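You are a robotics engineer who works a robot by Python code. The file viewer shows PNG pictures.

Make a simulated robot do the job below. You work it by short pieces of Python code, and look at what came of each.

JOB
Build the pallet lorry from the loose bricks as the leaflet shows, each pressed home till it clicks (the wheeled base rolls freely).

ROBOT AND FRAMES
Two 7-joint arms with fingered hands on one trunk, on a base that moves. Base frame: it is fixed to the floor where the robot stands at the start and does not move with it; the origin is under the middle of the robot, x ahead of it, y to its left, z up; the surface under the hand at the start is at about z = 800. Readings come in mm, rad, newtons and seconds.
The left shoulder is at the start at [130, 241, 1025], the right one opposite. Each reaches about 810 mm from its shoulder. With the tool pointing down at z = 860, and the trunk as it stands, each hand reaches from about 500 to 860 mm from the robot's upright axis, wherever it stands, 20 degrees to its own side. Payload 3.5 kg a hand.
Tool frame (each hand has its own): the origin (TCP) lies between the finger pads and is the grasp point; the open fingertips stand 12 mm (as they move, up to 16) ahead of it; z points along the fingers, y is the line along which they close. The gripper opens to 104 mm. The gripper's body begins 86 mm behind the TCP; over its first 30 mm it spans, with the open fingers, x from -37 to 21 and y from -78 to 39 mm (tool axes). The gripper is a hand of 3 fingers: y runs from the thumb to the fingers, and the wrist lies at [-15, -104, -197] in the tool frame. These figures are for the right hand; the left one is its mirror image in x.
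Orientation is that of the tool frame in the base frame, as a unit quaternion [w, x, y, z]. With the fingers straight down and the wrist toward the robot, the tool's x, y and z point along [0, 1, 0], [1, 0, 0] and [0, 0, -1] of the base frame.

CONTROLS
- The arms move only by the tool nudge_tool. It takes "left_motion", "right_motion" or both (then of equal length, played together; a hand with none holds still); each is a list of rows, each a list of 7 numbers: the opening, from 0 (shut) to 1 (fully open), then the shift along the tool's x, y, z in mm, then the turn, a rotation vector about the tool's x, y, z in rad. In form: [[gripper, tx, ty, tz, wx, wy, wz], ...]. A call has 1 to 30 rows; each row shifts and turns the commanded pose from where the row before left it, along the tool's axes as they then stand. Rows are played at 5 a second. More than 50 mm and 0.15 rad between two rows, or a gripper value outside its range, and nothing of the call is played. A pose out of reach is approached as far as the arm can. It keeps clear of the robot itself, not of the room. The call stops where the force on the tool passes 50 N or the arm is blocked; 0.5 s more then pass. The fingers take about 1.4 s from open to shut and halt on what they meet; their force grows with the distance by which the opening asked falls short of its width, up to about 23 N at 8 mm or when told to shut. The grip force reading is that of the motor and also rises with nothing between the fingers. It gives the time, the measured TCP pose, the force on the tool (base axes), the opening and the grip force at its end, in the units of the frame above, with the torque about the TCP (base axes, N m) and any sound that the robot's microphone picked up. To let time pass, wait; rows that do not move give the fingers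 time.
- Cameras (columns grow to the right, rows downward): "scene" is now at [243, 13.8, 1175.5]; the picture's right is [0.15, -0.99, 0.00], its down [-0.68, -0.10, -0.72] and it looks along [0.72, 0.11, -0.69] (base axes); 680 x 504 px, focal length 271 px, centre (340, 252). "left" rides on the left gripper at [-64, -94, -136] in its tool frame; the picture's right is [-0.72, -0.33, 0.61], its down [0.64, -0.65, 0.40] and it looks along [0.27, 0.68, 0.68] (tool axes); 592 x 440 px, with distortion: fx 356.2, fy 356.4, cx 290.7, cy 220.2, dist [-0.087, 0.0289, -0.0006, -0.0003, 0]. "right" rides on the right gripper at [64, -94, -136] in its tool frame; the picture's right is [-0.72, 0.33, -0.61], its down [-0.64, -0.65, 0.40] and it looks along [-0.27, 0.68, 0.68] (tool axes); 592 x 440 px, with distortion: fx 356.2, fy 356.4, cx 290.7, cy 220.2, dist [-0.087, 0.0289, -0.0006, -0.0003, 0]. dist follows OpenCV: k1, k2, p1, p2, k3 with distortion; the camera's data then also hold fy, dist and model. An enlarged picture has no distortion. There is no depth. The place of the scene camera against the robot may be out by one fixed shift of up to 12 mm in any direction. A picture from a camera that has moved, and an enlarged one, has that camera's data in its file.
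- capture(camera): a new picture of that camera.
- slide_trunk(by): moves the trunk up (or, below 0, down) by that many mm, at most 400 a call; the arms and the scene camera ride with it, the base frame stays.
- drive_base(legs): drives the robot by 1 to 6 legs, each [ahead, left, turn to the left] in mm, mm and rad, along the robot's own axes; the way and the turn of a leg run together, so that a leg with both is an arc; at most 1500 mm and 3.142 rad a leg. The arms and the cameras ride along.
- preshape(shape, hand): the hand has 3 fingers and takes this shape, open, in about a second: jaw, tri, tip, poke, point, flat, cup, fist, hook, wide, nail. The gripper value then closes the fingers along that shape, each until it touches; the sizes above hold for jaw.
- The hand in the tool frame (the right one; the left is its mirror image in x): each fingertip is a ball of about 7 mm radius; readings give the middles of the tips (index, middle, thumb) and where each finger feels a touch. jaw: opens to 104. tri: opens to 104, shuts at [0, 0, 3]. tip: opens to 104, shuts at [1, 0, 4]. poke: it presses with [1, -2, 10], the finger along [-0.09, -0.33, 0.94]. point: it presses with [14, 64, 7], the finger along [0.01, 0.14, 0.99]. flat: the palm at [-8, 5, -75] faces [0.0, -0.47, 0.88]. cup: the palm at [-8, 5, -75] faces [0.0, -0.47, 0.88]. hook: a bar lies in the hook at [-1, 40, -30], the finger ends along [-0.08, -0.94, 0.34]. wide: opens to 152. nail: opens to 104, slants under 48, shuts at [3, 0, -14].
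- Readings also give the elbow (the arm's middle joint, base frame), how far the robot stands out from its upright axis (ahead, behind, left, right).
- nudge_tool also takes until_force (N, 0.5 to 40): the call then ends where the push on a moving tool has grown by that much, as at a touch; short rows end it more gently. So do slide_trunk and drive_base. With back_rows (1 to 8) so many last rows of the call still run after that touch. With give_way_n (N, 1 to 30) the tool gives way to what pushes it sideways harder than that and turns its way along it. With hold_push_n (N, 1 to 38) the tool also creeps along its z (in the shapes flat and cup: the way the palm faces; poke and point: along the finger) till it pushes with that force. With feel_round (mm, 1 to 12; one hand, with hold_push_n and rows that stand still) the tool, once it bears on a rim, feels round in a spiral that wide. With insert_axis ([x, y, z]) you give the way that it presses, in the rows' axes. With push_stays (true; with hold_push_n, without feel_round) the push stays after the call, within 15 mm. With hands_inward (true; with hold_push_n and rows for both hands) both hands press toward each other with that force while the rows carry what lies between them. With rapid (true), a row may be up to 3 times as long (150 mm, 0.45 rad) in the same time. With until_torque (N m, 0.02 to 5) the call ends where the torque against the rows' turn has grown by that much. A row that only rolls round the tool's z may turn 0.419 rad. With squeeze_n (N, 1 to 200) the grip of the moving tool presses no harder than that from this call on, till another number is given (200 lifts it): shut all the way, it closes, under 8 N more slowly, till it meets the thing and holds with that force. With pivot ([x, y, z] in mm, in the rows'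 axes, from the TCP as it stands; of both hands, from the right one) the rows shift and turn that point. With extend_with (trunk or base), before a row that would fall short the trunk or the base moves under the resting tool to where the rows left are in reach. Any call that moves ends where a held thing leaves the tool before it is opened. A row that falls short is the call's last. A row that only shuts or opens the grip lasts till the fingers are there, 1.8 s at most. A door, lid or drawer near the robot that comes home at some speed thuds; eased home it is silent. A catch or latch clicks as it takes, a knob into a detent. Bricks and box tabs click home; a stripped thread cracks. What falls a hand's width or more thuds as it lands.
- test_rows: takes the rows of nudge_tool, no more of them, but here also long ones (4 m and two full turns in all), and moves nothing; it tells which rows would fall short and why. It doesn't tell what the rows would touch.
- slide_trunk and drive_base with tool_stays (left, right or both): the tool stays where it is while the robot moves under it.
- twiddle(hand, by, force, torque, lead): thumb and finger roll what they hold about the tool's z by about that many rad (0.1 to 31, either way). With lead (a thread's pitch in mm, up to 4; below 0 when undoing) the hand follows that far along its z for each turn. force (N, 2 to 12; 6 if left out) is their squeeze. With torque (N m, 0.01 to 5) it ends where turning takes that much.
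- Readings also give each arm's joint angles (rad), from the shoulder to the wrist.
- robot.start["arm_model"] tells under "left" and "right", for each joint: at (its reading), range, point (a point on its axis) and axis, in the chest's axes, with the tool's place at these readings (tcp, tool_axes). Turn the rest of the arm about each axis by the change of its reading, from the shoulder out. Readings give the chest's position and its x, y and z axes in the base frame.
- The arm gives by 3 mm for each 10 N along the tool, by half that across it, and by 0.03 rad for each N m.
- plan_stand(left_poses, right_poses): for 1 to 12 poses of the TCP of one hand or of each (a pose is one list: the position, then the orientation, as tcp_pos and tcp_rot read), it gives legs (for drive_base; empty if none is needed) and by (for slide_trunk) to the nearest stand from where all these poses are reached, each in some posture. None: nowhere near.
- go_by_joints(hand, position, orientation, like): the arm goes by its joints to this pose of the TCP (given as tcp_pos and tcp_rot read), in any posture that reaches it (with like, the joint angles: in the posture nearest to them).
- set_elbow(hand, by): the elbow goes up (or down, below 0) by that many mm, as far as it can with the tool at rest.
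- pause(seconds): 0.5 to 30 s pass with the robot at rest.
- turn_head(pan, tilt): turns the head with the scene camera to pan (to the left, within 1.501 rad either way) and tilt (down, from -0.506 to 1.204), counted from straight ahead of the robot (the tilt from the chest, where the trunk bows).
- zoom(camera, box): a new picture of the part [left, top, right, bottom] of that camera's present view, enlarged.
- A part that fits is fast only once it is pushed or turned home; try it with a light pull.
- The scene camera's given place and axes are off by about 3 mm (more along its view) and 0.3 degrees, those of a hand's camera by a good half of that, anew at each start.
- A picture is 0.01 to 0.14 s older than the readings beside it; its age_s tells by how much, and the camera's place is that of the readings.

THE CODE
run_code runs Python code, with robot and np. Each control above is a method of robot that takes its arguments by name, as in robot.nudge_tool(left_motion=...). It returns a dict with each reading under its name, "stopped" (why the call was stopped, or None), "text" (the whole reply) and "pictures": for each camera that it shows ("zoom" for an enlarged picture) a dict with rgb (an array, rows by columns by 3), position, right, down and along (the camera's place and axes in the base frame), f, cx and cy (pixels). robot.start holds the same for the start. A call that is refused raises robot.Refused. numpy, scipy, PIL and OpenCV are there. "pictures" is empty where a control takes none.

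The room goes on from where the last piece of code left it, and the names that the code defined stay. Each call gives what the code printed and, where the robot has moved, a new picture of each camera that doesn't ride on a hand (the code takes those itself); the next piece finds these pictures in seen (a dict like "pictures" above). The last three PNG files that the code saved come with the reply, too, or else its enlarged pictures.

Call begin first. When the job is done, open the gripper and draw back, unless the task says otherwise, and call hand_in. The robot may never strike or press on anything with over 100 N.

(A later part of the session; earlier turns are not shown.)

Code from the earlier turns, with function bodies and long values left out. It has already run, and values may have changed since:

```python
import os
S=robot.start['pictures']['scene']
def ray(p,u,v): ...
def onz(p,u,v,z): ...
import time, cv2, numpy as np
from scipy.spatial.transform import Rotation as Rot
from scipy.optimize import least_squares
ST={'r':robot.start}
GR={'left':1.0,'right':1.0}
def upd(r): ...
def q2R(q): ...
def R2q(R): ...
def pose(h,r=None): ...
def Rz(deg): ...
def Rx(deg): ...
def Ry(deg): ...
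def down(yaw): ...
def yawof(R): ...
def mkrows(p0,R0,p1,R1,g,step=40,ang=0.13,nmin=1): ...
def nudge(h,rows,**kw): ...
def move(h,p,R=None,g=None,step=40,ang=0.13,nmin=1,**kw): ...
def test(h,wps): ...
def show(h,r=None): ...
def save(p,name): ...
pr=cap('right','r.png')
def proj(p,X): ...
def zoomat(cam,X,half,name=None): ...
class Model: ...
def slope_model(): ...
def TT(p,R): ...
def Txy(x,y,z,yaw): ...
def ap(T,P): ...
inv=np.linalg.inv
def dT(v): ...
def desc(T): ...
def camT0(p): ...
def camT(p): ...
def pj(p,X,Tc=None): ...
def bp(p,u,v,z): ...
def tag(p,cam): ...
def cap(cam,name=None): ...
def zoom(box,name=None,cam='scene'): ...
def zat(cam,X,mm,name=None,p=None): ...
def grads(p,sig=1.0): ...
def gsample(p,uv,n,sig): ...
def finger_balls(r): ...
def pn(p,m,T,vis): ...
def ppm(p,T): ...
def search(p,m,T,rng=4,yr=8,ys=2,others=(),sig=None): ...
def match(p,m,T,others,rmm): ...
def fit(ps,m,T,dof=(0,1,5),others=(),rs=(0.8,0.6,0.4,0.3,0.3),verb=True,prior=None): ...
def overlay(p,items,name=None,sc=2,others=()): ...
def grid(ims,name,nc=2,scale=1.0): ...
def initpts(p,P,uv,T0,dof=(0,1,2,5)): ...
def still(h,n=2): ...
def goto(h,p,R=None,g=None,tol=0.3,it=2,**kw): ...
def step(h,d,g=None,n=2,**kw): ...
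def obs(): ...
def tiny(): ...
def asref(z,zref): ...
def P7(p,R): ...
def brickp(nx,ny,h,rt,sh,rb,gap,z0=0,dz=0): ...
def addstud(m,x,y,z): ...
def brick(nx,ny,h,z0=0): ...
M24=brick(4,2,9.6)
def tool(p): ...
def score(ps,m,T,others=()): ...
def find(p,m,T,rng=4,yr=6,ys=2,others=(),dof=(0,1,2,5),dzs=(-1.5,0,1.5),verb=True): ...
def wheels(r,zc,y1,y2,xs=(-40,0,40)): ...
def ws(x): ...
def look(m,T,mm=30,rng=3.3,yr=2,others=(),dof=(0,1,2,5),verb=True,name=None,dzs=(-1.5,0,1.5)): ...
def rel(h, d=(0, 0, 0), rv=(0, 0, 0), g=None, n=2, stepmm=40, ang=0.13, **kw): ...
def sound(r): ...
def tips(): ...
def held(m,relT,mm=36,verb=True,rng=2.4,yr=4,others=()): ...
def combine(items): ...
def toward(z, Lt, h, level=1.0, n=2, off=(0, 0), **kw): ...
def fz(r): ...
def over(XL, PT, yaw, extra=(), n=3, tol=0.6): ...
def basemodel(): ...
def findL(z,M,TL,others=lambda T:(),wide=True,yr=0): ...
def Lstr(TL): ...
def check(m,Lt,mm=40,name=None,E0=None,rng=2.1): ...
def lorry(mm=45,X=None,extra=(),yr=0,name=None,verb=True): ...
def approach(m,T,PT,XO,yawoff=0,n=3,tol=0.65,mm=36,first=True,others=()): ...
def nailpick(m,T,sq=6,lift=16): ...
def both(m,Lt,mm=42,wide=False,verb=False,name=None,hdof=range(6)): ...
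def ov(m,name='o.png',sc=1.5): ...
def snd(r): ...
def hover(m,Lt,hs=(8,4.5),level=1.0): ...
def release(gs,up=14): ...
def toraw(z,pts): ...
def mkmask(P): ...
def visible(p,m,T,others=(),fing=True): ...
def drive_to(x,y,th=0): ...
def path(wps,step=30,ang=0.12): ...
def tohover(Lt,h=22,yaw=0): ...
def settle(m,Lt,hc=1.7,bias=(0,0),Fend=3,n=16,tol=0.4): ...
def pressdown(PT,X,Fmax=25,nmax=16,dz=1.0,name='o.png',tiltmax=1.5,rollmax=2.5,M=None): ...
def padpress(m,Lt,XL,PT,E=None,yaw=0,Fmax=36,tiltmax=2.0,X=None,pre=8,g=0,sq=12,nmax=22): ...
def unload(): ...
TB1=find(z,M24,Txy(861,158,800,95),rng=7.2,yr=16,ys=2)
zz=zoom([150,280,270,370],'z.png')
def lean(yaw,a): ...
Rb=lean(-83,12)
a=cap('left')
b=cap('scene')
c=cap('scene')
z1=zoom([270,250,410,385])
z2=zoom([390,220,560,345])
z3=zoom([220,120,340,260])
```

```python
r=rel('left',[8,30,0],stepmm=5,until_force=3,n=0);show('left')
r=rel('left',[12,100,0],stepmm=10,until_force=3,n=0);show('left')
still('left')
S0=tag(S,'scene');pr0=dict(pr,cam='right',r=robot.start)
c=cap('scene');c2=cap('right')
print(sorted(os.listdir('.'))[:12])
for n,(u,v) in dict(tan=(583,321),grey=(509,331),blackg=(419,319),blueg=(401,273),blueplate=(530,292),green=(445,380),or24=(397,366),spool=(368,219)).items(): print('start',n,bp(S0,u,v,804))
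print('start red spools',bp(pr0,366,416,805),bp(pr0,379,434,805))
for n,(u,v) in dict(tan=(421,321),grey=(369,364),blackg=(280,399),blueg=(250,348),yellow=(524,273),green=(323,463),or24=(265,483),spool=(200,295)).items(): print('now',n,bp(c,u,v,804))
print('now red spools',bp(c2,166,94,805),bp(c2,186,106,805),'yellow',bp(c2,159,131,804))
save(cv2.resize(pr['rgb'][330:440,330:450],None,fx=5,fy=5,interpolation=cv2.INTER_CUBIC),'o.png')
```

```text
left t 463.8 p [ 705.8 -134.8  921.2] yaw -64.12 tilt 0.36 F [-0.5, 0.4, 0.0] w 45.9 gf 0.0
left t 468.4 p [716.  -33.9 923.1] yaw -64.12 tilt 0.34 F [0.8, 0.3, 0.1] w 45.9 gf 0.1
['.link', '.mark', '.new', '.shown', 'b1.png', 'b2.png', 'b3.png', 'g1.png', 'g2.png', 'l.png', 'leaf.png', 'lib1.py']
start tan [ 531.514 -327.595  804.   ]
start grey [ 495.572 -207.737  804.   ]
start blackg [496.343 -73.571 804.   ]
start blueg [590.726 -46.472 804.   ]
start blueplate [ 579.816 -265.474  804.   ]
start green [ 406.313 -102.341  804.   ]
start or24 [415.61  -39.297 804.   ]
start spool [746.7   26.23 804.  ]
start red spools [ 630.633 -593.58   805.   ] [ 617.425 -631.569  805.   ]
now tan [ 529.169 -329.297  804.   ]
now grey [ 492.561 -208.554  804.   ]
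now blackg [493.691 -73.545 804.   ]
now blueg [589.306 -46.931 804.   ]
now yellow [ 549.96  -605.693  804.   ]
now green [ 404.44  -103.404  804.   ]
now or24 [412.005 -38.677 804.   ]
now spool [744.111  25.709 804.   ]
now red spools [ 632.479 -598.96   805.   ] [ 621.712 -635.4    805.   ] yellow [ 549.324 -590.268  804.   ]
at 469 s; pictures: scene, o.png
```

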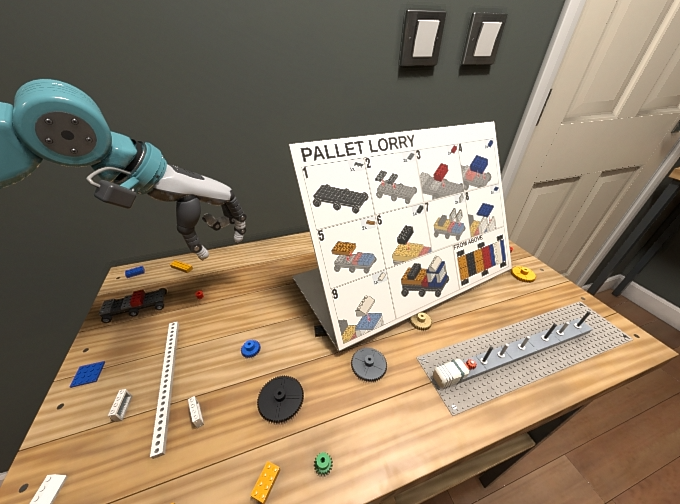

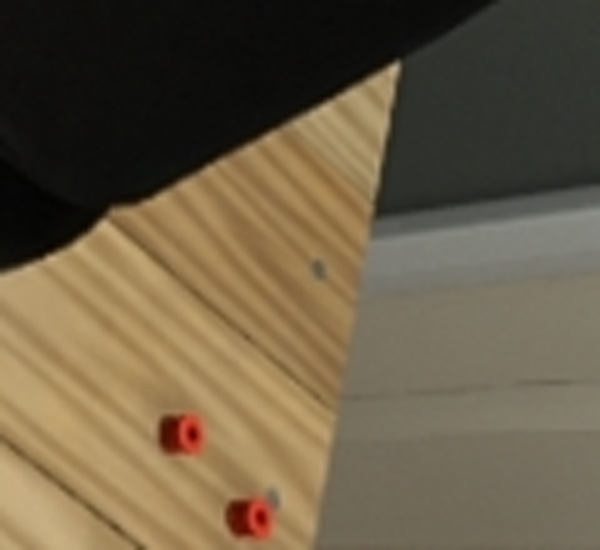

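```python
print('yellow in start pic',pj(pr0,[549,-595,804]))
# start pose: bottom edge on the table
BL=bp(S0,375.6,246.5,803);BR=bp(S0,620,289.5,803);wv=BR-BL;Wd=np.linalg.norm(wv);ex_=wv/Wd
o=camT(S0)[:3,3];d=bp(S0,402,80.5,803)-o
t=((BL-o)@ex_)/(d@ex_);TLc=o+d*t;Hh=np.linalg.norm(TLc-BL);ey_=(TLc-BL)/Hh
print(BL,BR,TLc,Wd,Hh,'lean',np.degrees(np.arccos(ey_[2])))
TS0=TT(BL,np.c_[ex_,ey_,np.cross(ex_,ey_)])
zs=[zoom([u-30,v-22,u+30,v+22]) for u,v in [(289,144),(495,122),(511,269),(338,350)]]
grid(zs,'o.png',nc=4,scale=0.5)
```

```text
yellow in start pic [[355.682 469.04 ]]
[657.217   3.775 803.   ] [ 610.205 -422.952  803.   ] [ 772.063   -8.878 1072.122] 429.3081418972726 292.87674491271537 lean 23.235175424623968
at 469 s; pictures: o.png
```

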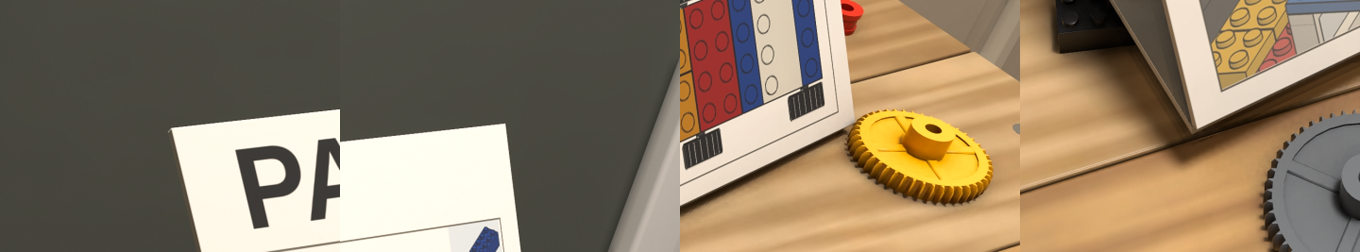

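```python
uv=[(171*2,128*2),((505-340)*2,124*2),((853-680)*2,124*2),((1197-1020)*2,130*2)]
def fitboard(zs,uv,T0,WH=None):
    def res(x):
        w,h=WH or (Wd,Hh+x[6]);T=T0@dT(x[:6]);C=ap(T,[[0,h,0],[w,h,0],[w,0,0],[0,0,0]])
        return np.concatenate([pj(z,c)[0]-np.array(q) for z,c,q in zip(zs,C,uv)])
    s=least_squares(res,np.zeros(7));print('res',np.round(s.fun,1),'dh',s.x[6]);return T0@dT(s.x[:6]),Hh+s.x[6]
TS1,H1=fitboard(zs,uv,Txy(-100,-180,0,0)@TS0)
C=ap(TS1,[[0,H1,0],[Wd,H1,0],[Wd,0,0],[0,0,0]]);print(C)
D=TS1@inv(TS0);print(desc(D),'centre moved',ap(TS1,[Wd/2,H1/2,0])-ap(TS0,[Wd/2,H1/2,0]))
a=cv2.resize(pr0['rgb'][300:440,200:420],None,fx=4,fy=4,interpolation=cv2.INTER_CUBIC).copy()
for x in (520,550,580,610):
    for y in (-420,-460,-500,-540,-580):
        u,v=(pj(pr0,[x,y,804])[0]-[200,300])*4;cv2.circle(a,(int(u),int(v)),3,(0,255,0),-1);cv2.putText(a,'%d,%d'%(x,y),(int(u)+4,int(v)),0,0.35,(255,255,255))
save(a,'o.png')
print([f for f in sorted(os.listdir('.')) if 'scene' in f][:20],len(os.listdir('.')));print(os.listdir('..'))
```

```text
res [ 0.8  0.1 -0.4 -0.4  0.3 -0.3 -0.8  0.4] dh 14.350061231892765
[[ 677.793 -164.577 1080.226]
 [ 726.839 -590.824 1065.64 ]
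 [ 573.463 -599.368  799.574]
 [ 524.417 -173.12   814.16 ]]
[-207.04 -308.80 90.75] yaw 13.12 pitch 6.45 roll 2.69 centre moved [ -68.32  -165.748   -4.255]
[] 42
['start0']
at 469 s; pictures: o.png
```

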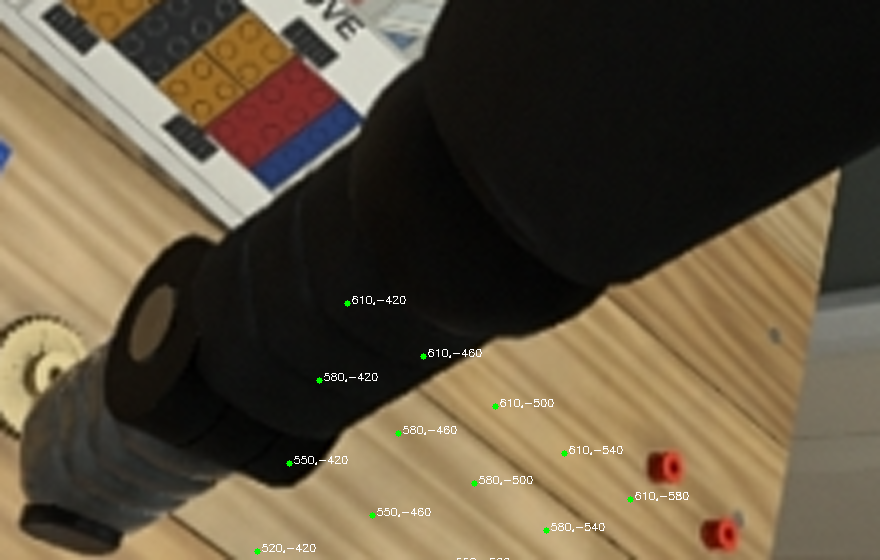

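```python
a=cap('left')
path([([700,40,900],down(-90))],step=20)
b=cap('left')
grid([a,b],'o.png')
Lb=b
```

```text
left t 470.8 p [699.9  40.8 899.5] yaw -90.00 tilt 0.36 F [0.5, 0.7, -0.6] w 45.9 gf 0.1
at 471 s; pictures: scene, o.png
```

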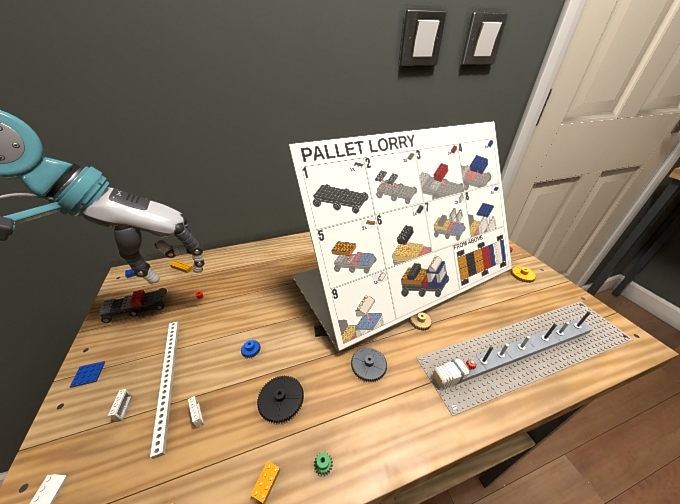

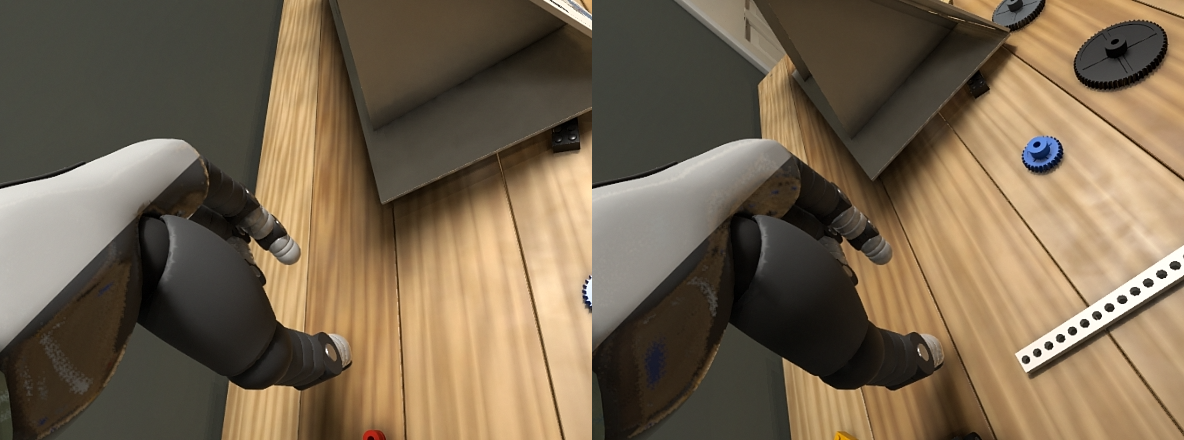

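```python
def res(x):
    T=TT([x[0],x[1],802],Rz(x[2])@np.c_[[0,-1,0],[np.sin(x[3]),0,np.cos(x[3])],[-np.cos(x[3]),0,np.sin(x[3])]]);res.T=T
    return (pj(S0,ap(T,[[0,H1,0],[Wd,0,0],[0,0,0]]))-np.array([[402,80.5],[620,289.5],[375.6,246.5]])).ravel()
s=least_squares(res,[657,4,-6,0.45]);res(s.x);TS0=res.T.copy();print(s.x,np.degrees(s.x[3]),s.fun)
def gripT(al,u=22,v=170):
    z=np.array([np.cos(np.radians(al)),-np.sin(np.radians(al)),0]);y=np.array([0,0,-1.]);return TT([u,v,-2],np.c_[np.cross(y,z),y,z])
for al in (0,25,45):
    G1=TS1@gripT(al);G0=Txy(-3,7,0,0)@TS0@gripT(al);Gp=TS1@gripT(al,u=-50)
    print(al,np.round(G1[:3,3]),np.round(G0[:3,3]),'wrist',np.round(ap(G1,[15,-104,-197])),'cam',np.round(ap(G1,[-64,-94,-136])))
    wps=[([640,0,980],down(-70)),(Gp[:3,3],Gp[:3,:3]),(G1[:3,3],G1[:3,:3]),(G1[:3,3]+[0,0,35],G1[:3,:3]),(G0[:3,3]+[0,0,45],G0[:3,:3]),(G0[:3,3],G0[:3,:3]),(G0[:3,3]+[0,70,0],G0[:3,:3])]
    print(test('left',wps).split('\n')[0])
    print(robot.plan_stand(left_poses=[P7(*w) for w in wps[1:]])['text'].replace('\n',' '))
tiny()
```

```text
[655.84    4.179  -5.989   0.552] 31.65023183369878 [ 1.064  0.018 -0.797 -0.028 -0.282  0.793]
0 [ 614. -190.  960.] [741. -20. 946.] wrist [ 494.   -7. 1005.] cam [ 549.  -64. 1067.]
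left hand would fall short: row 4, 5, 6 (row 4: joint 4 at its end (1 is at the shoulder); short by 38.0 mm and 0.698 rad; another posture of the arm reaches the last pose; with extend_with the robot looks for a place from which the rows are in reach)
legs: [] by: 100.0
25 [ 614. -190.  960.] [741. -20. 946.] wrist [ 538.  -17. 1078.] cam [ 579. -102. 1110.]
every row is in reach
legs: [] by: 0.0
45 [ 614. -190.  960.] [741. -20. 946.] wrist [ 571.  -50. 1128.] cam [ 598. -146. 1131.]
every row is in reach
legs: [] by: 0.0
at 471 s; pictures: scene, t.png
```

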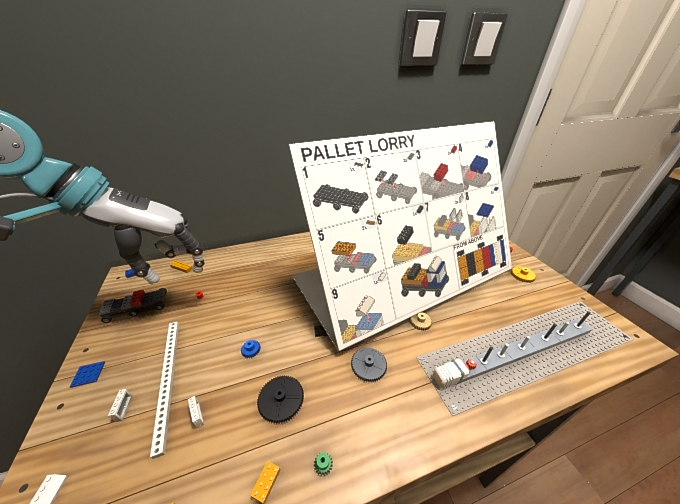

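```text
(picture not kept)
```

```python
path([([660,40,970],down(-75))],step=20)
upd(robot.preshape(shape='jaw',hand='left'));GR['left']=1.0
nudge('left',[[0.6,0,0,0,0,0,0]]*2)
Gp=TS1@gripT(25,u=-90);path([(Gp[:3,3],Gp[:3,:3])],step=15,ang=0.1)
Gp=TS1@gripT(25,u=-45);path([(Gp[:3,3],Gp[:3,:3])],step=15,ang=0.1)
def drawboard(p,T):
    a=p['rgb'].copy()
    for q in [[0,v,0] for v in range(0,308,10)]+[[u,H1,0] for u in range(0,430,10)]+[[u,0,0] for u in range(0,430,10)]+[[Wd,v,0] for v in range(0,308,10)]:
        X=ap(T,q)
        if (X-p['position'])@p['along']>20:
            u,v=pj(p,X)[0]
            if abs(u)<2000 and abs(v)<2000: cv2.circle(a,(int(u),int(v)),1,(255,0,0),-1)
    return a
l=cap('left');c=cap('scene');zz=zat('scene',pose('left')[0],130)
grid([drawboard(l,TS1),drawboard(zz,TS1)],'o.png')
```

```text
left t 473.0 p [660.2  38.5 967.6] yaw -74.94 tilt 0.51 F [-0.3, 0.4, -0.1] w 45.9 gf 0.1
Traceback (most recent call last):
  File "code69", line 5, in <module>
    Gp=TS1@gripT(25,u=-90);path([(Gp[:3,3],Gp[:3,:3])],step=15,ang=0.1)
                           ~~~~^^^^^^^^^^^^^^^^^^^^^^^^^^^^^^^^^^^^^^^^
  File "code50", line 9, in path
    if not t.startswith('every'): raise Exception(t)
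                                  ^^^^^^^^^^^^^^^^^^
Exception: left hand would fall short: row 3 (row 3: joint 4 at its end (1 is at the shoulder); short by 15.0 mm and 0.244 rad; the last pose is in reach with the trunk moved by 100.0 mm; with extend_with the robot looks for a place from which the rows are in reach)
at 476 s; pictures: scene
```

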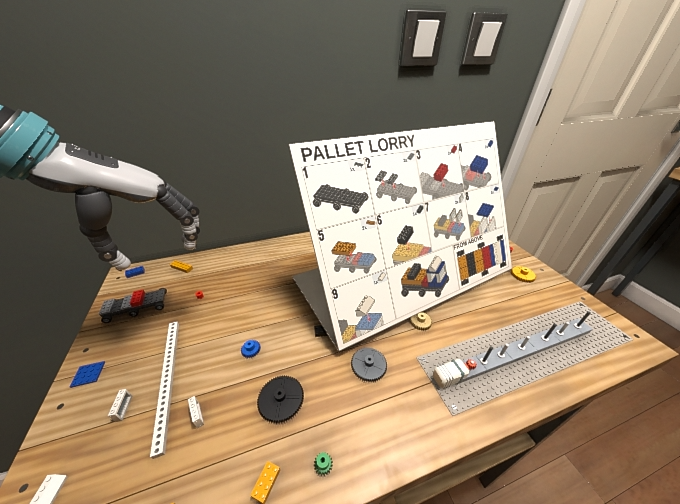

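```python
AL=35
Gp=TS1@gripT(AL,u=-60);G1=TS1@gripT(AL);G0=Txy(-3,7,0,0)@TS0@gripT(AL)
print(test('left',[(Gp[:3,3],Gp[:3,:3]),(G1[:3,3],G1[:3,:3]),(G1[:3,3]+[0,0,35],G1[:3,:3]),(G0[:3,3]+[0,0,45],G0[:3,:3]),(G0[:3,3],G0[:3,:3]),(G0[:3,3]+[0,70,0],G0[:3,:3])]).split('\n')[0])
path([(Gp[:3,3],Gp[:3,:3])],step=15,ang=0.1)
def drawboard(p,T):
    a=p['rgb'].copy()
    for q in [[0,v,0] for v in range(0,308,10)]+[[u,H1,0] for u in range(0,430,10)]+[[u,0,0] for u in range(0,430,10)]+[[Wd,v,0] for v in range(0,308,10)]:
        X=ap(T,q)
        if (X-p['position'])@p['along']>20:
            u,v=pj(p,X)[0]
            if abs(u)<2000 and abs(v)<2000: cv2.circle(a,(int(u),int(v)),2,(255,0,0),-1)
    return a
l=cap('left');c=cap('scene');zz=zat('scene',pose('left')[0],170)
grid([drawboard(l,TS1),drawboard(zz,TS1)],'o.png')
```

```text
every row is in reach
left t 481.0 p [ 603.3 -107.   965.4] yaw 7.66 tilt 58.38 F [-0.4, -0.4, -0.1] w 62.0 gf 0.1
at 481 s; pictures: scene, o.png
```

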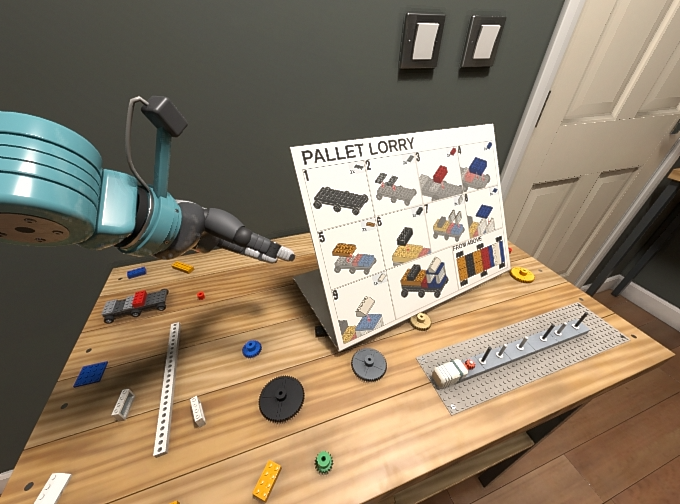

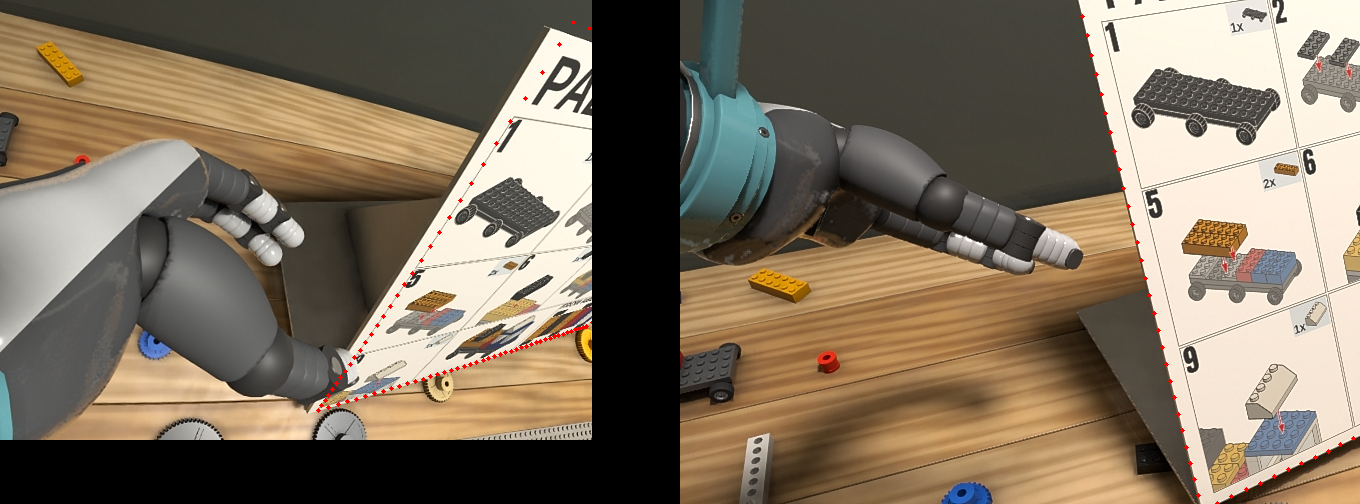

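```python
def res(x):
    T=TS1@dT(x[:6]);C=ap(T,[[0,H1,0],[Wd,H1,0],[Wd,0,0],[0,0,0]]);res.T=T
    o=[(pj(z,c-x[6:9])[0]-np.array(q))/3 for z,c,q in zip(zs,C,uv)]
    o+=[pj(l,C[0])[0]-[548,28],pj(l,C[3])[0]-[307,409],x[6:9]/6]
    return np.concatenate(o)
s=least_squares(res,np.zeros(9));res(s.x);print(np.round(s.x,1),np.round(s.fun,1));TS1b=res.T.copy();SOFF=s.x[6:9]
G1=TS1b@gripT(AL,u=24);Gm=TS1b@gripT(AL,u=-15)
r=move('left',Gm[:3,3],Gm[:3,:3],step=6,until_force=3);show('left')
r=move('left',G1[:3,3],G1[:3,:3],step=4,until_force=2.5);still('left');show('left')
l2=cap('left');zz=zat('scene',pose('left')[0],120)
grid([drawboard(l2,TS1b),zz],'o.png')
```

```text
[-7.  -3.8 -3.7  0.1  0.   0.   0.3  7.2 -4.6] [ 0.5  0.1  0.5 -0.3 -0.6 -0.1 -0.6  0.2 -0.5 -0.3  1.3  0.8  0.1  1.2 -0.8]
left t 483.0 p [ 609.7 -146.6  955.2] yaw 7.81 tilt 58.24 F [0.1, -0.8, -0.1] w 62.0 gf 0.0
left t 486.0 p [ 613.2 -184.   955.1] yaw 7.59 tilt 58.28 F [0.0, -0.2, 0.3] w 62.0 gf 0.0
at 486 s; pictures: scene, o.png
```

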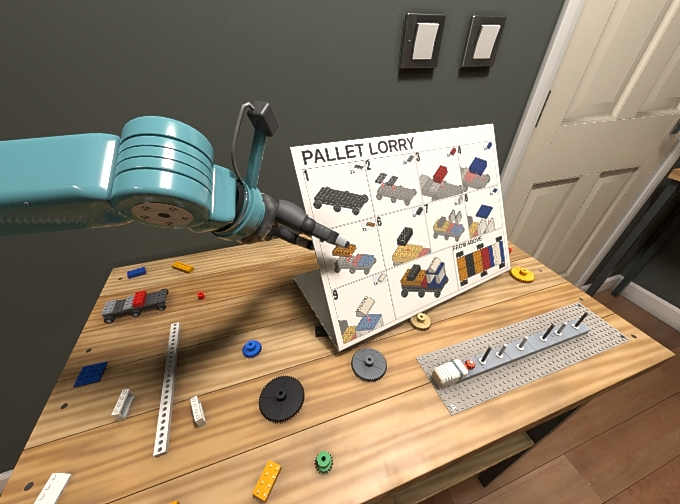

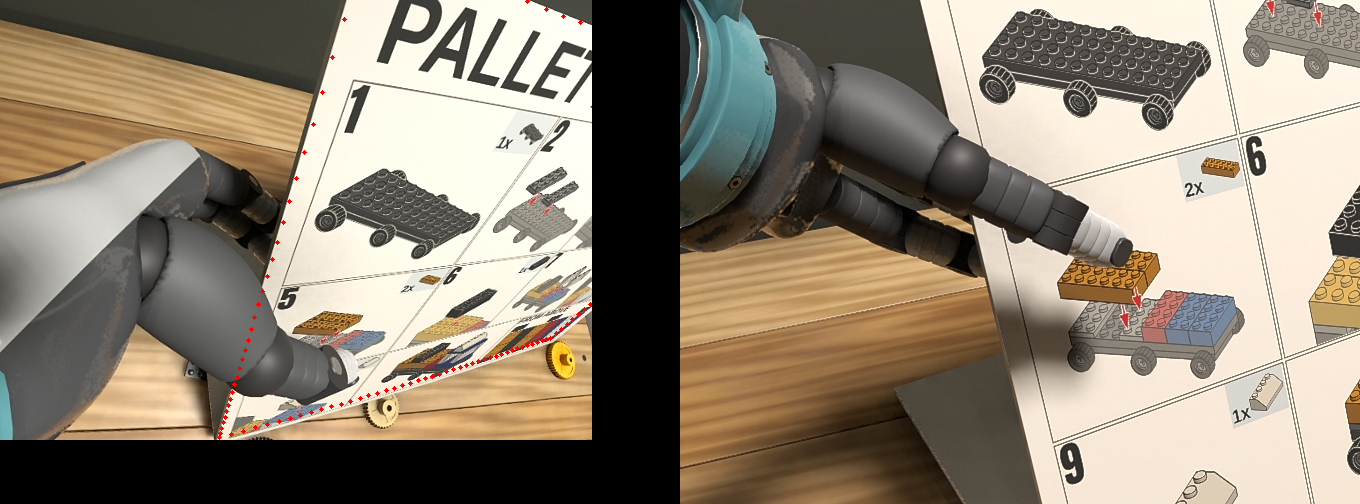

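```python
r=nudge('left',[[0.3,0,0,0,0,0,0],[0.15,0,0,0,0,0,0],[0,0,0,0,0,0,0],[0,0,0,0,0,0,0],[0,0,0,0,0,0,0]],squeeze_n=200);show('left');print(snd(r),tips())
Tg0=TT(*pose('left'));GB=inv(TS1b)@Tg0
piv=ap(TS1b,[Wd,0,0]);ax=np.cross([0,0,1],TS1b[:3,0]);ax/=np.linalg.norm(ax);print(ax)
def rollabout(T,a):
    R=Rot.from_rotvec(ax*np.radians(a)).as_matrix();return TT(piv+R@(T[:3,3]-piv),R@T[:3,:3])
for a in (1.5,4.5):
    Tn=rollabout(Tg0,a);print(Tn[:3,3]-Tg0[:3,3])
    r=move('left',Tn[:3,3],Tn[:3,:3],step=3,until_force=15);r=still('left',3);show('left');print(snd(r),r['left_wrist_torque'])
a=zoom([270,250,410,354]);b=zoom([390,220,560,345])
grid([a,b],'o.png')
```

```text
left t 489.7 p [ 613.  -184.   955.2] yaw 7.59 tilt 58.28 F [-0.9, 0.0, 0.9] w 0.1 gf 23.0
[] [[ -7.2  -0.1   2.9]
 [ 10.2   1.5   2.6]
 [  0.3 -11.5   1.8]]
[ 0.993  0.115 -0.   ]
[ 0.497 -4.31  10.441]
left t 491.7 p [ 613.8 -187.9  966.1] yaw 8.51 tilt 56.84 F [0.0, 1.1, -1.4] w 0.1 gf 23.3
[] [0.02, 0.01, 0.01]
[  1.585 -13.737  30.965]
left t 494.6 p [ 614.9 -200.6  985.1] yaw 10.00 tilt 54.29 F [-0.4, -0.6, -1.8] w 0.1 gf 23.2
[] [-0.08, -0.05, 0.06]
at 495 s; pictures: scene, o.png
```

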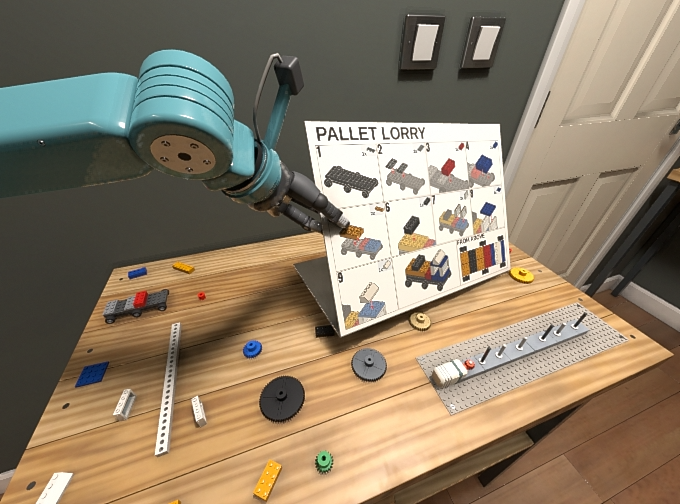

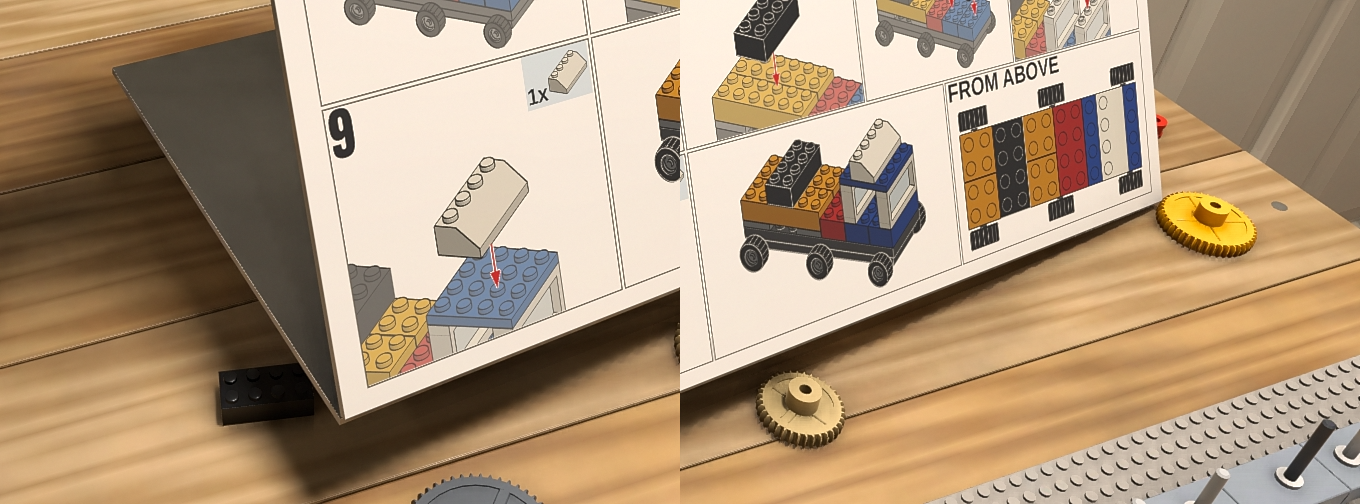

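```python
TSt=Txy(-1,5,0,0)@TS0
pivt=ap(TSt,[Wd,0,0]);axt=np.cross([0,0,1],TSt[:3,0]);axt/=np.linalg.norm(axt)
def target(a):
    R=Rot.from_rotvec(axt*np.radians(a)).as_matrix();T=TSt@GB;return TT(pivt+R@(T[:3,3]-pivt),R@T[:3,:3])
Ta=TT(*pose('left'));Tb=target(6.8);print(Ta[:3,3],Tb[:3,3],target(0)[:3,3])
def interp(Ta,Tb,f): return TT(Ta[:3,3]*(1-f)+Tb[:3,3]*f,Ta[:3,:3]@Rot.from_rotvec(f*Rot.from_matrix(Ta[:3,:3].T@Tb[:3,:3]).as_rotvec()).as_matrix())
print(test('left',[(Tb[:3,3],Tb[:3,:3]),(target(0)[:3,3],target(0)[:3,:3])]).split('\n')[0])
Tn=interp(Ta,Tb,0.5)
r=move('left',Tn[:3,3]+[0,0,3],Tn[:3,:3],step=4,until_force=8);r=still('left',3);show('left');print(snd(r),r['left_wrist_torque'])
a=zoom([230,240,430,388]);b=zoom([370,210,560,351])
grid([a,b],'o.png')
```

```text
[ 614.9 -200.6  985.1] [740.005 -43.024 993.05 ] [742.082 -23.229 945.97 ]
every row is in reach
left t 500.9 p [ 678.4 -121.6  990.9] yaw 4.27 tilt 54.19 F [0.6, -0.1, -1.7] w 0.1 gf 22.8
[] [0.03, -0.03, -0.01]
at 501 s; pictures: scene, o.png
```

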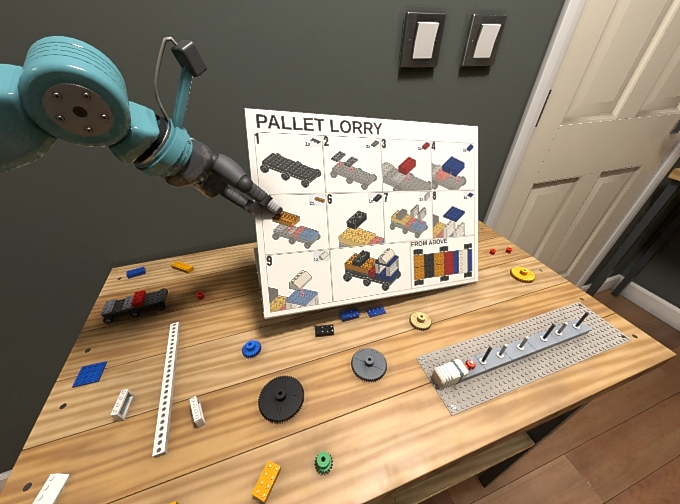

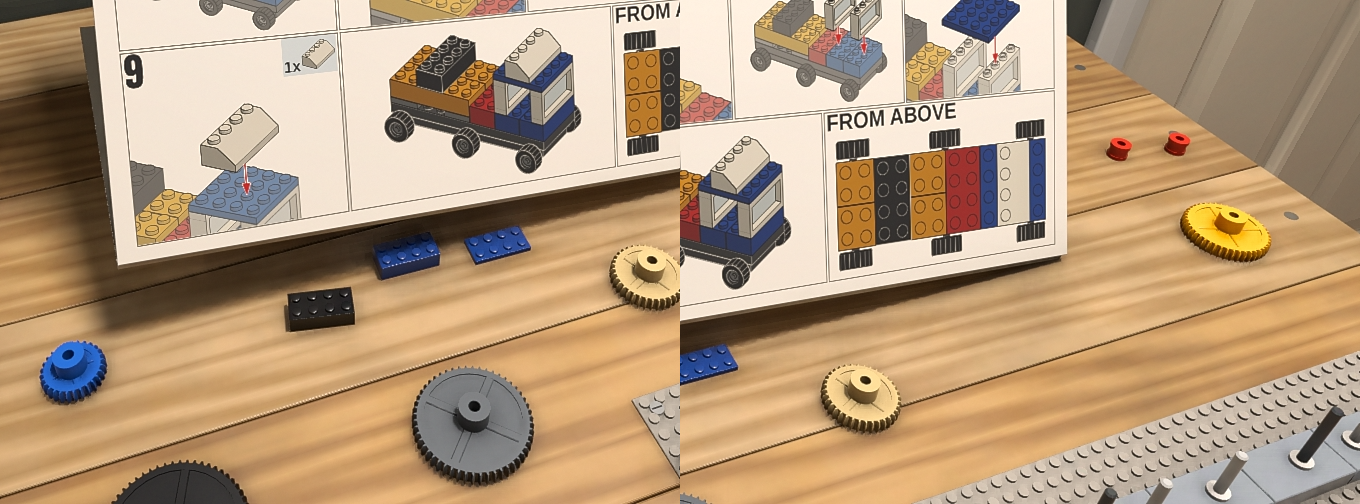

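```python
p0=pose('left')[0]
r=move('left',[Tb[0,3]+12,p0[1]+8,Tb[2,3]],Tb[:3,:3],step=4,until_force=8)
r=move('left',Tb[:3,3]+[12,0,0],Tb[:3,:3],step=4,until_force=8)
r=move('left',Tb[:3,3],Tb[:3,:3],step=4,until_force=8);r=still('left',3);show('left');print(snd(r),r['left_wrist_torque'])
upd(robot.turn_head(pan=0.35,tilt=0.6))
c=cap('scene')
Tnow=TT(*pose('left'))@inv(GB);Tsc=Txy(*(-SOFF),0)@Tnow
save(drawboard(c,Tsc),'o.png')
```

```text
left t 511.2 p [739.6 -42.7 990.1] yaw -1.87 tilt 54.17 F [0.2, 0.2, -1.2] w 0.1 gf 23.2
[] [-0.02, -0.07, 0.02]
at 512 s; pictures: scene, o.png
```

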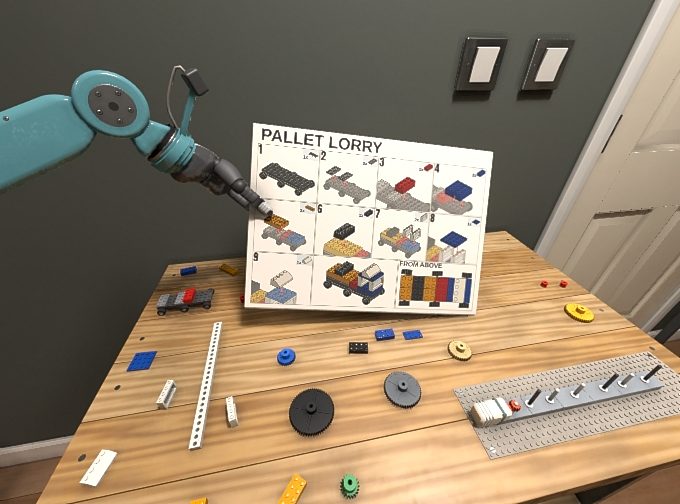

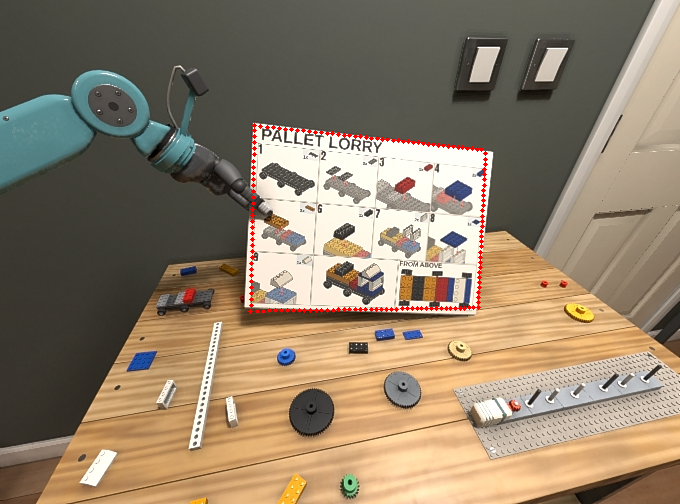

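```python
Tf,_=fitboard([c]*4,[(253,123),(492,152),(474,314),(245,307)],Tsc,WH=(Wd,H1))
CO=[[0,H1,0],[Wd,H1,0],[Wd,0,0],[0,0,0]]
print(np.round(ap(Tf,CO)),'\n',np.round(ap(TS0,CO)))
for a in (3.0,0.8):
    Tn=target(a);r=move('left',Tn[:3,3]+[0,-4,0],Tn[:3,:3],step=3,until_force=5);r=still('left',3);show('left');print(snd(r))
    if a==3.0: o1=zoom([200,250,320,339])
for i in range(8):
    if r['left_ft_force'][2]>0.6: break
    r=rel('left',[0,0,-1.5],n=3);show('left')
o2=zoom([200,250,320,339]);grid([o1,o2],'o.png')
```

```text
res [ 0.   0.1  0.1  0.1  0.  -0.2 -0.1  0. ] dh 0.0
[[ 812.  -47. 1118.]
 [ 743. -467. 1063.]
 [ 600. -409.  798.]
 [ 669.   11.  853.]] 
 [[ 816.  -13. 1064.]
 [ 771. -440. 1064.]
 [ 611. -423.  802.]
 [ 656.    4.  802.]]
left t 515.3 p [741.8 -35.6 968.6] yaw -4.28 tilt 57.86 F [-0.2, -0.2, -1.7] w 0.1 gf 22.5
[]
left t 518.0 p [740.3 -29.3 951.6] yaw -5.84 tilt 60.05 F [0.0, 1.1, -1.4] w 0.1 gf 23.0
[]
left t 518.9 p [742.8 -28.8 951.2] yaw -5.84 tilt 60.05 F [0.0, 0.7, -0.7] w 0.1 gf 23.4
left t 519.8 p [743.4 -28.6 950.1] yaw -5.84 tilt 60.05 F [0.7, 1.1, -1.6] w 0.1 gf 22.8
left t 520.7 p [743.5 -29.9 946.7] yaw -5.92 tilt 60.25 F [0.5, 0.2, -1.8] w 0.1 gf 23.1
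left t 521.6 p [742.8 -29.2 946.3] yaw -5.92 tilt 60.25 F [0.5, 0.0, -2.3] w 0.1 gf 22.7
left t 522.5 p [742.1 -30.1 945.8] yaw -5.92 tilt 60.25 F [0.4, 0.3, -1.7] w 0.1 gf 22.7
left t 523.4 p [742.2 -28.9 944.5] yaw -5.92 tilt 60.25 F [0.1, 0.7, -0.6] w 0.1 gf 23.0
left t 524.3 p [742.2 -28.9 944. ] yaw -5.92 tilt 60.25 F [-0.3, 0.3, 0.7] w 0.1 gf 23.4
at 524 s; pictures: scene, o.png
```

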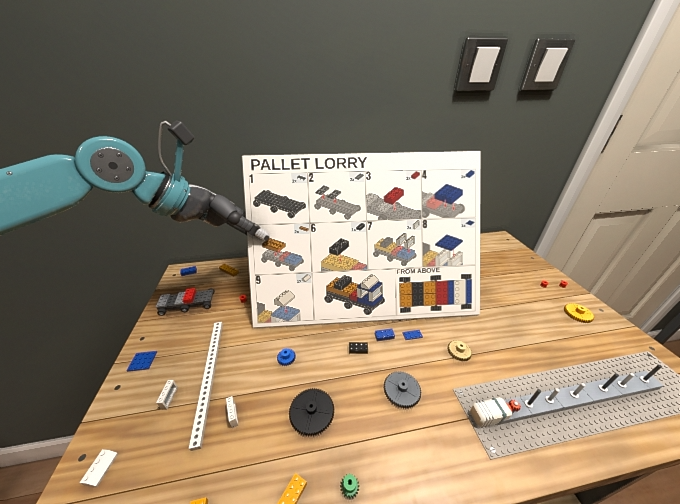

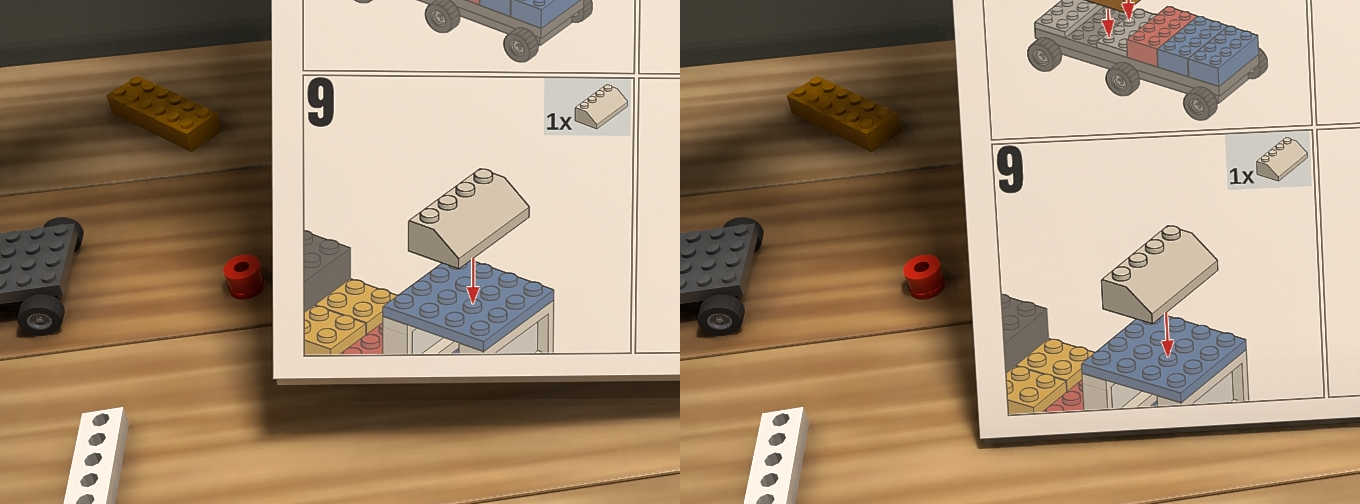

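```python
r=nudge('left',[[0.1,0,0,0,0,0,0],[0.25,0,0,0,0,0,0],[0.45,0,0,0,0,0,0],[0.45,0,0,0,0,0,0]]);show('left')
r=rel('left',-TSt[:3,0]*50+[0,0,8],stepmm=6,until_force=3);r=rel('left',-TSt[:3,0]*50+[0,0,10],stepmm=10);show('left')
c=cap('scene');cs=[(243,154),(481,151),(480,314),(252,326)]
zs=[zoom([u-30,v-22,u+30,v+22]) for u,v in cs]
grid(zs,'o.png',nc=4,scale=0.5)
Tf,_=fitboard([c]*4,cs,TS0,WH=(Wd,H1));print(np.round(ap(Tf,CO)-ap(TS0,CO)))
```

```text
left t 527.1 p [742.2 -30.  942.7] yaw -5.78 tilt 60.22 F [0.1, -0.1, 0.9] w 44.5 gf 0.1
left t 531.5 p [753.6  69.6 960.3] yaw -5.80 tilt 60.06 F [-0.1, -0.4, -0.4] w 44.5 gf 0.1
res [-0.  -0.2 -0.3 -0.3 -0.1  0.5  0.4  0.1] dh 0.0
[[  4.  -9.   5.]
 [-25.  -5.   3.]
 [-18.   7.  -0.]
 [ 11.   3.   2.]]
at 532 s; pictures: scene, o.png
```

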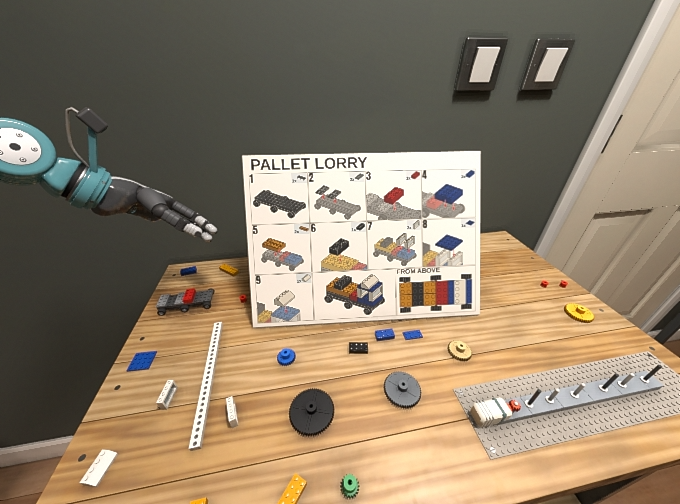

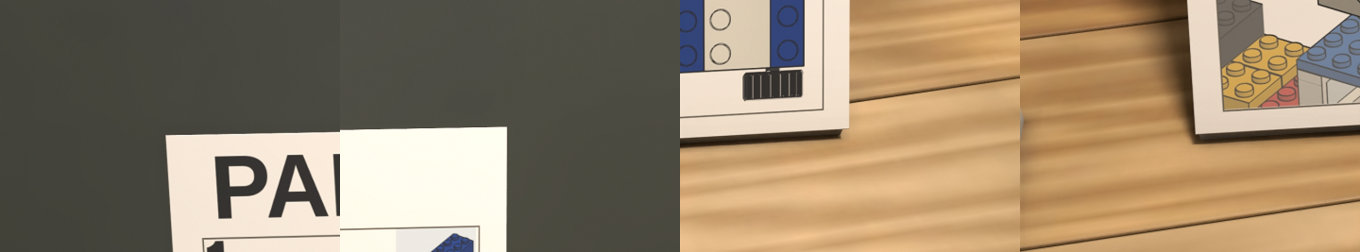

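```python
TBOARD=Txy(*SOFF[:2],0,0)@Tf
lib16=r'''
HS=np.array([[0,0,0,16],[0,35,-15,14],[0,-35,-15,14],[3,38,-65,22],[0,-48,-70,22],[5,-10,-95,35],[10,-50,-135,40],[15,-80,-165,45],[15,-104,-197,62],[-64,-94,-136,25],[-70,-108,-152,34]],float)
def clear(T,hand='left'):
    H=HS.copy()
    if hand=='right': H[:,0]*=-1
    P=ap(T,H[:,:3]);B=ap(inv(TBOARD),P)
    q=np.clip(B,[0,0,-5],[Wd,H1,0]);db=np.linalg.norm(B-q,axis=1)-H[:,3]
    dw=(905+0.06*P[:,1])-P[:,0]-H[:,3]
    return float(db.min()),float(dw.min())
def pathclear(wps,hand='left'):
    Ta=TT(*pose(hand));m=np.array([1e9,1e9])
    for p,R in wps:
        Tb=TT(np.array(p,float),R)
        for f in np.linspace(0.1,1,10): m=np.minimum(m,clear(interp(Ta,Tb,f),hand))
        Ta=Tb
    return m
def path(wps,step=30,ang=0.12,margin=12):
    t=test('left',wps).split('\n')[0]
    if not t.startswith('every'): raise Exception(t)
    c=pathclear(wps)
    if c.min()<margin: raise Exception('too close to board/wall %s'%c)
    for p,R in wps:
        r=move('left',p,R,step=step,ang=ang)
        if r['stopped']: raise Exception('stopped')
    still('left',3);show('left');print('  clearance board, wall',np.round(c))
def drive_to(x,y,th=0):
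    X,Y,H=ST['r']['robot x, y, heading'];d=Rz(-np.degrees(H))[:2,:2]@[x-X,y-Y]
    legs=[[float(d[0]),float(d[1]),0.0]] if np.linalg.norm(d)>8 else []
    if abs(th-H)>0.03: legs.append([0,0,float(th-H)])
    B0=Txy(X,Y,0,np.degrees(H));m=1e9
    Bs=[Txy(X+(x-X)*f,Y+(y-Y)*f,0,np.degrees(H)) for f in np.linspace(0,1,12)]+[Txy(x,y,0,np.degrees(H+(th-H)*f)) for f in np.linspace(0,1,16)]
    for h in('left','right'):
        T=TT(*pose(h))
        if T[2,3]<900: raise Exception('hand too low to drive')
        for B in Bs: m=min(m,*clear(B@inv(B0)@T,h))
    if m<45: raise Exception('drive would pass within %.0f mm'%m)
    r=upd(robot.drive_base(legs=legs));print('drive',r['stopped'],r['robot x, y, heading'],snd(r),'clear %.0f'%m);return r
'''
open('lib16.py','w').write(lib16); exec(lib16)
upd(robot.turn_head(pan=0.8,tilt=0.62))
path([([740,170,940],down(-75))],step=20,ang=0.1)
upd(robot.preshape(shape='tip',hand='left'));GR['left']=1.0
nudge('left',[[0.42,0,0,0,0,0,0]]*2)
print('at grasp',clear(TT([862,159,812],Rb)))
path([([835,160,885],Rb),([858,160,850],Rb)],step=15)
z=look(M24,TB1,mm=40,rng=4.2,name='o.png');TB1=z['T'];print(desc(z['rel']))
```

```text
left t 537.7 p [741.3 169.8 939.8] yaw -74.71 tilt 0.23 F [0.6, 0.3, 0.7] w 44.5 gf 0.1
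  clearance board, wall [65. 76.]
at grasp (149.65984046894067, 33.99565797069033)
left t 544.3 p [859.1 158.  850.5] yaw -83.09 tilt 12.07 F [-0.1, -0.2, 0.9] w 42.8 gf 0.1
  clearance board, wall [112.  38.]
[865.33 159.18 799.37] yaw 97.65 pitch 0.00 roll 0.00 n 322/344 med 0.034
[-3.83 0.60 49.99] yaw -90.71 pitch 0.09 roll -167.92
at 544 s; pictures: scene, o.png
```

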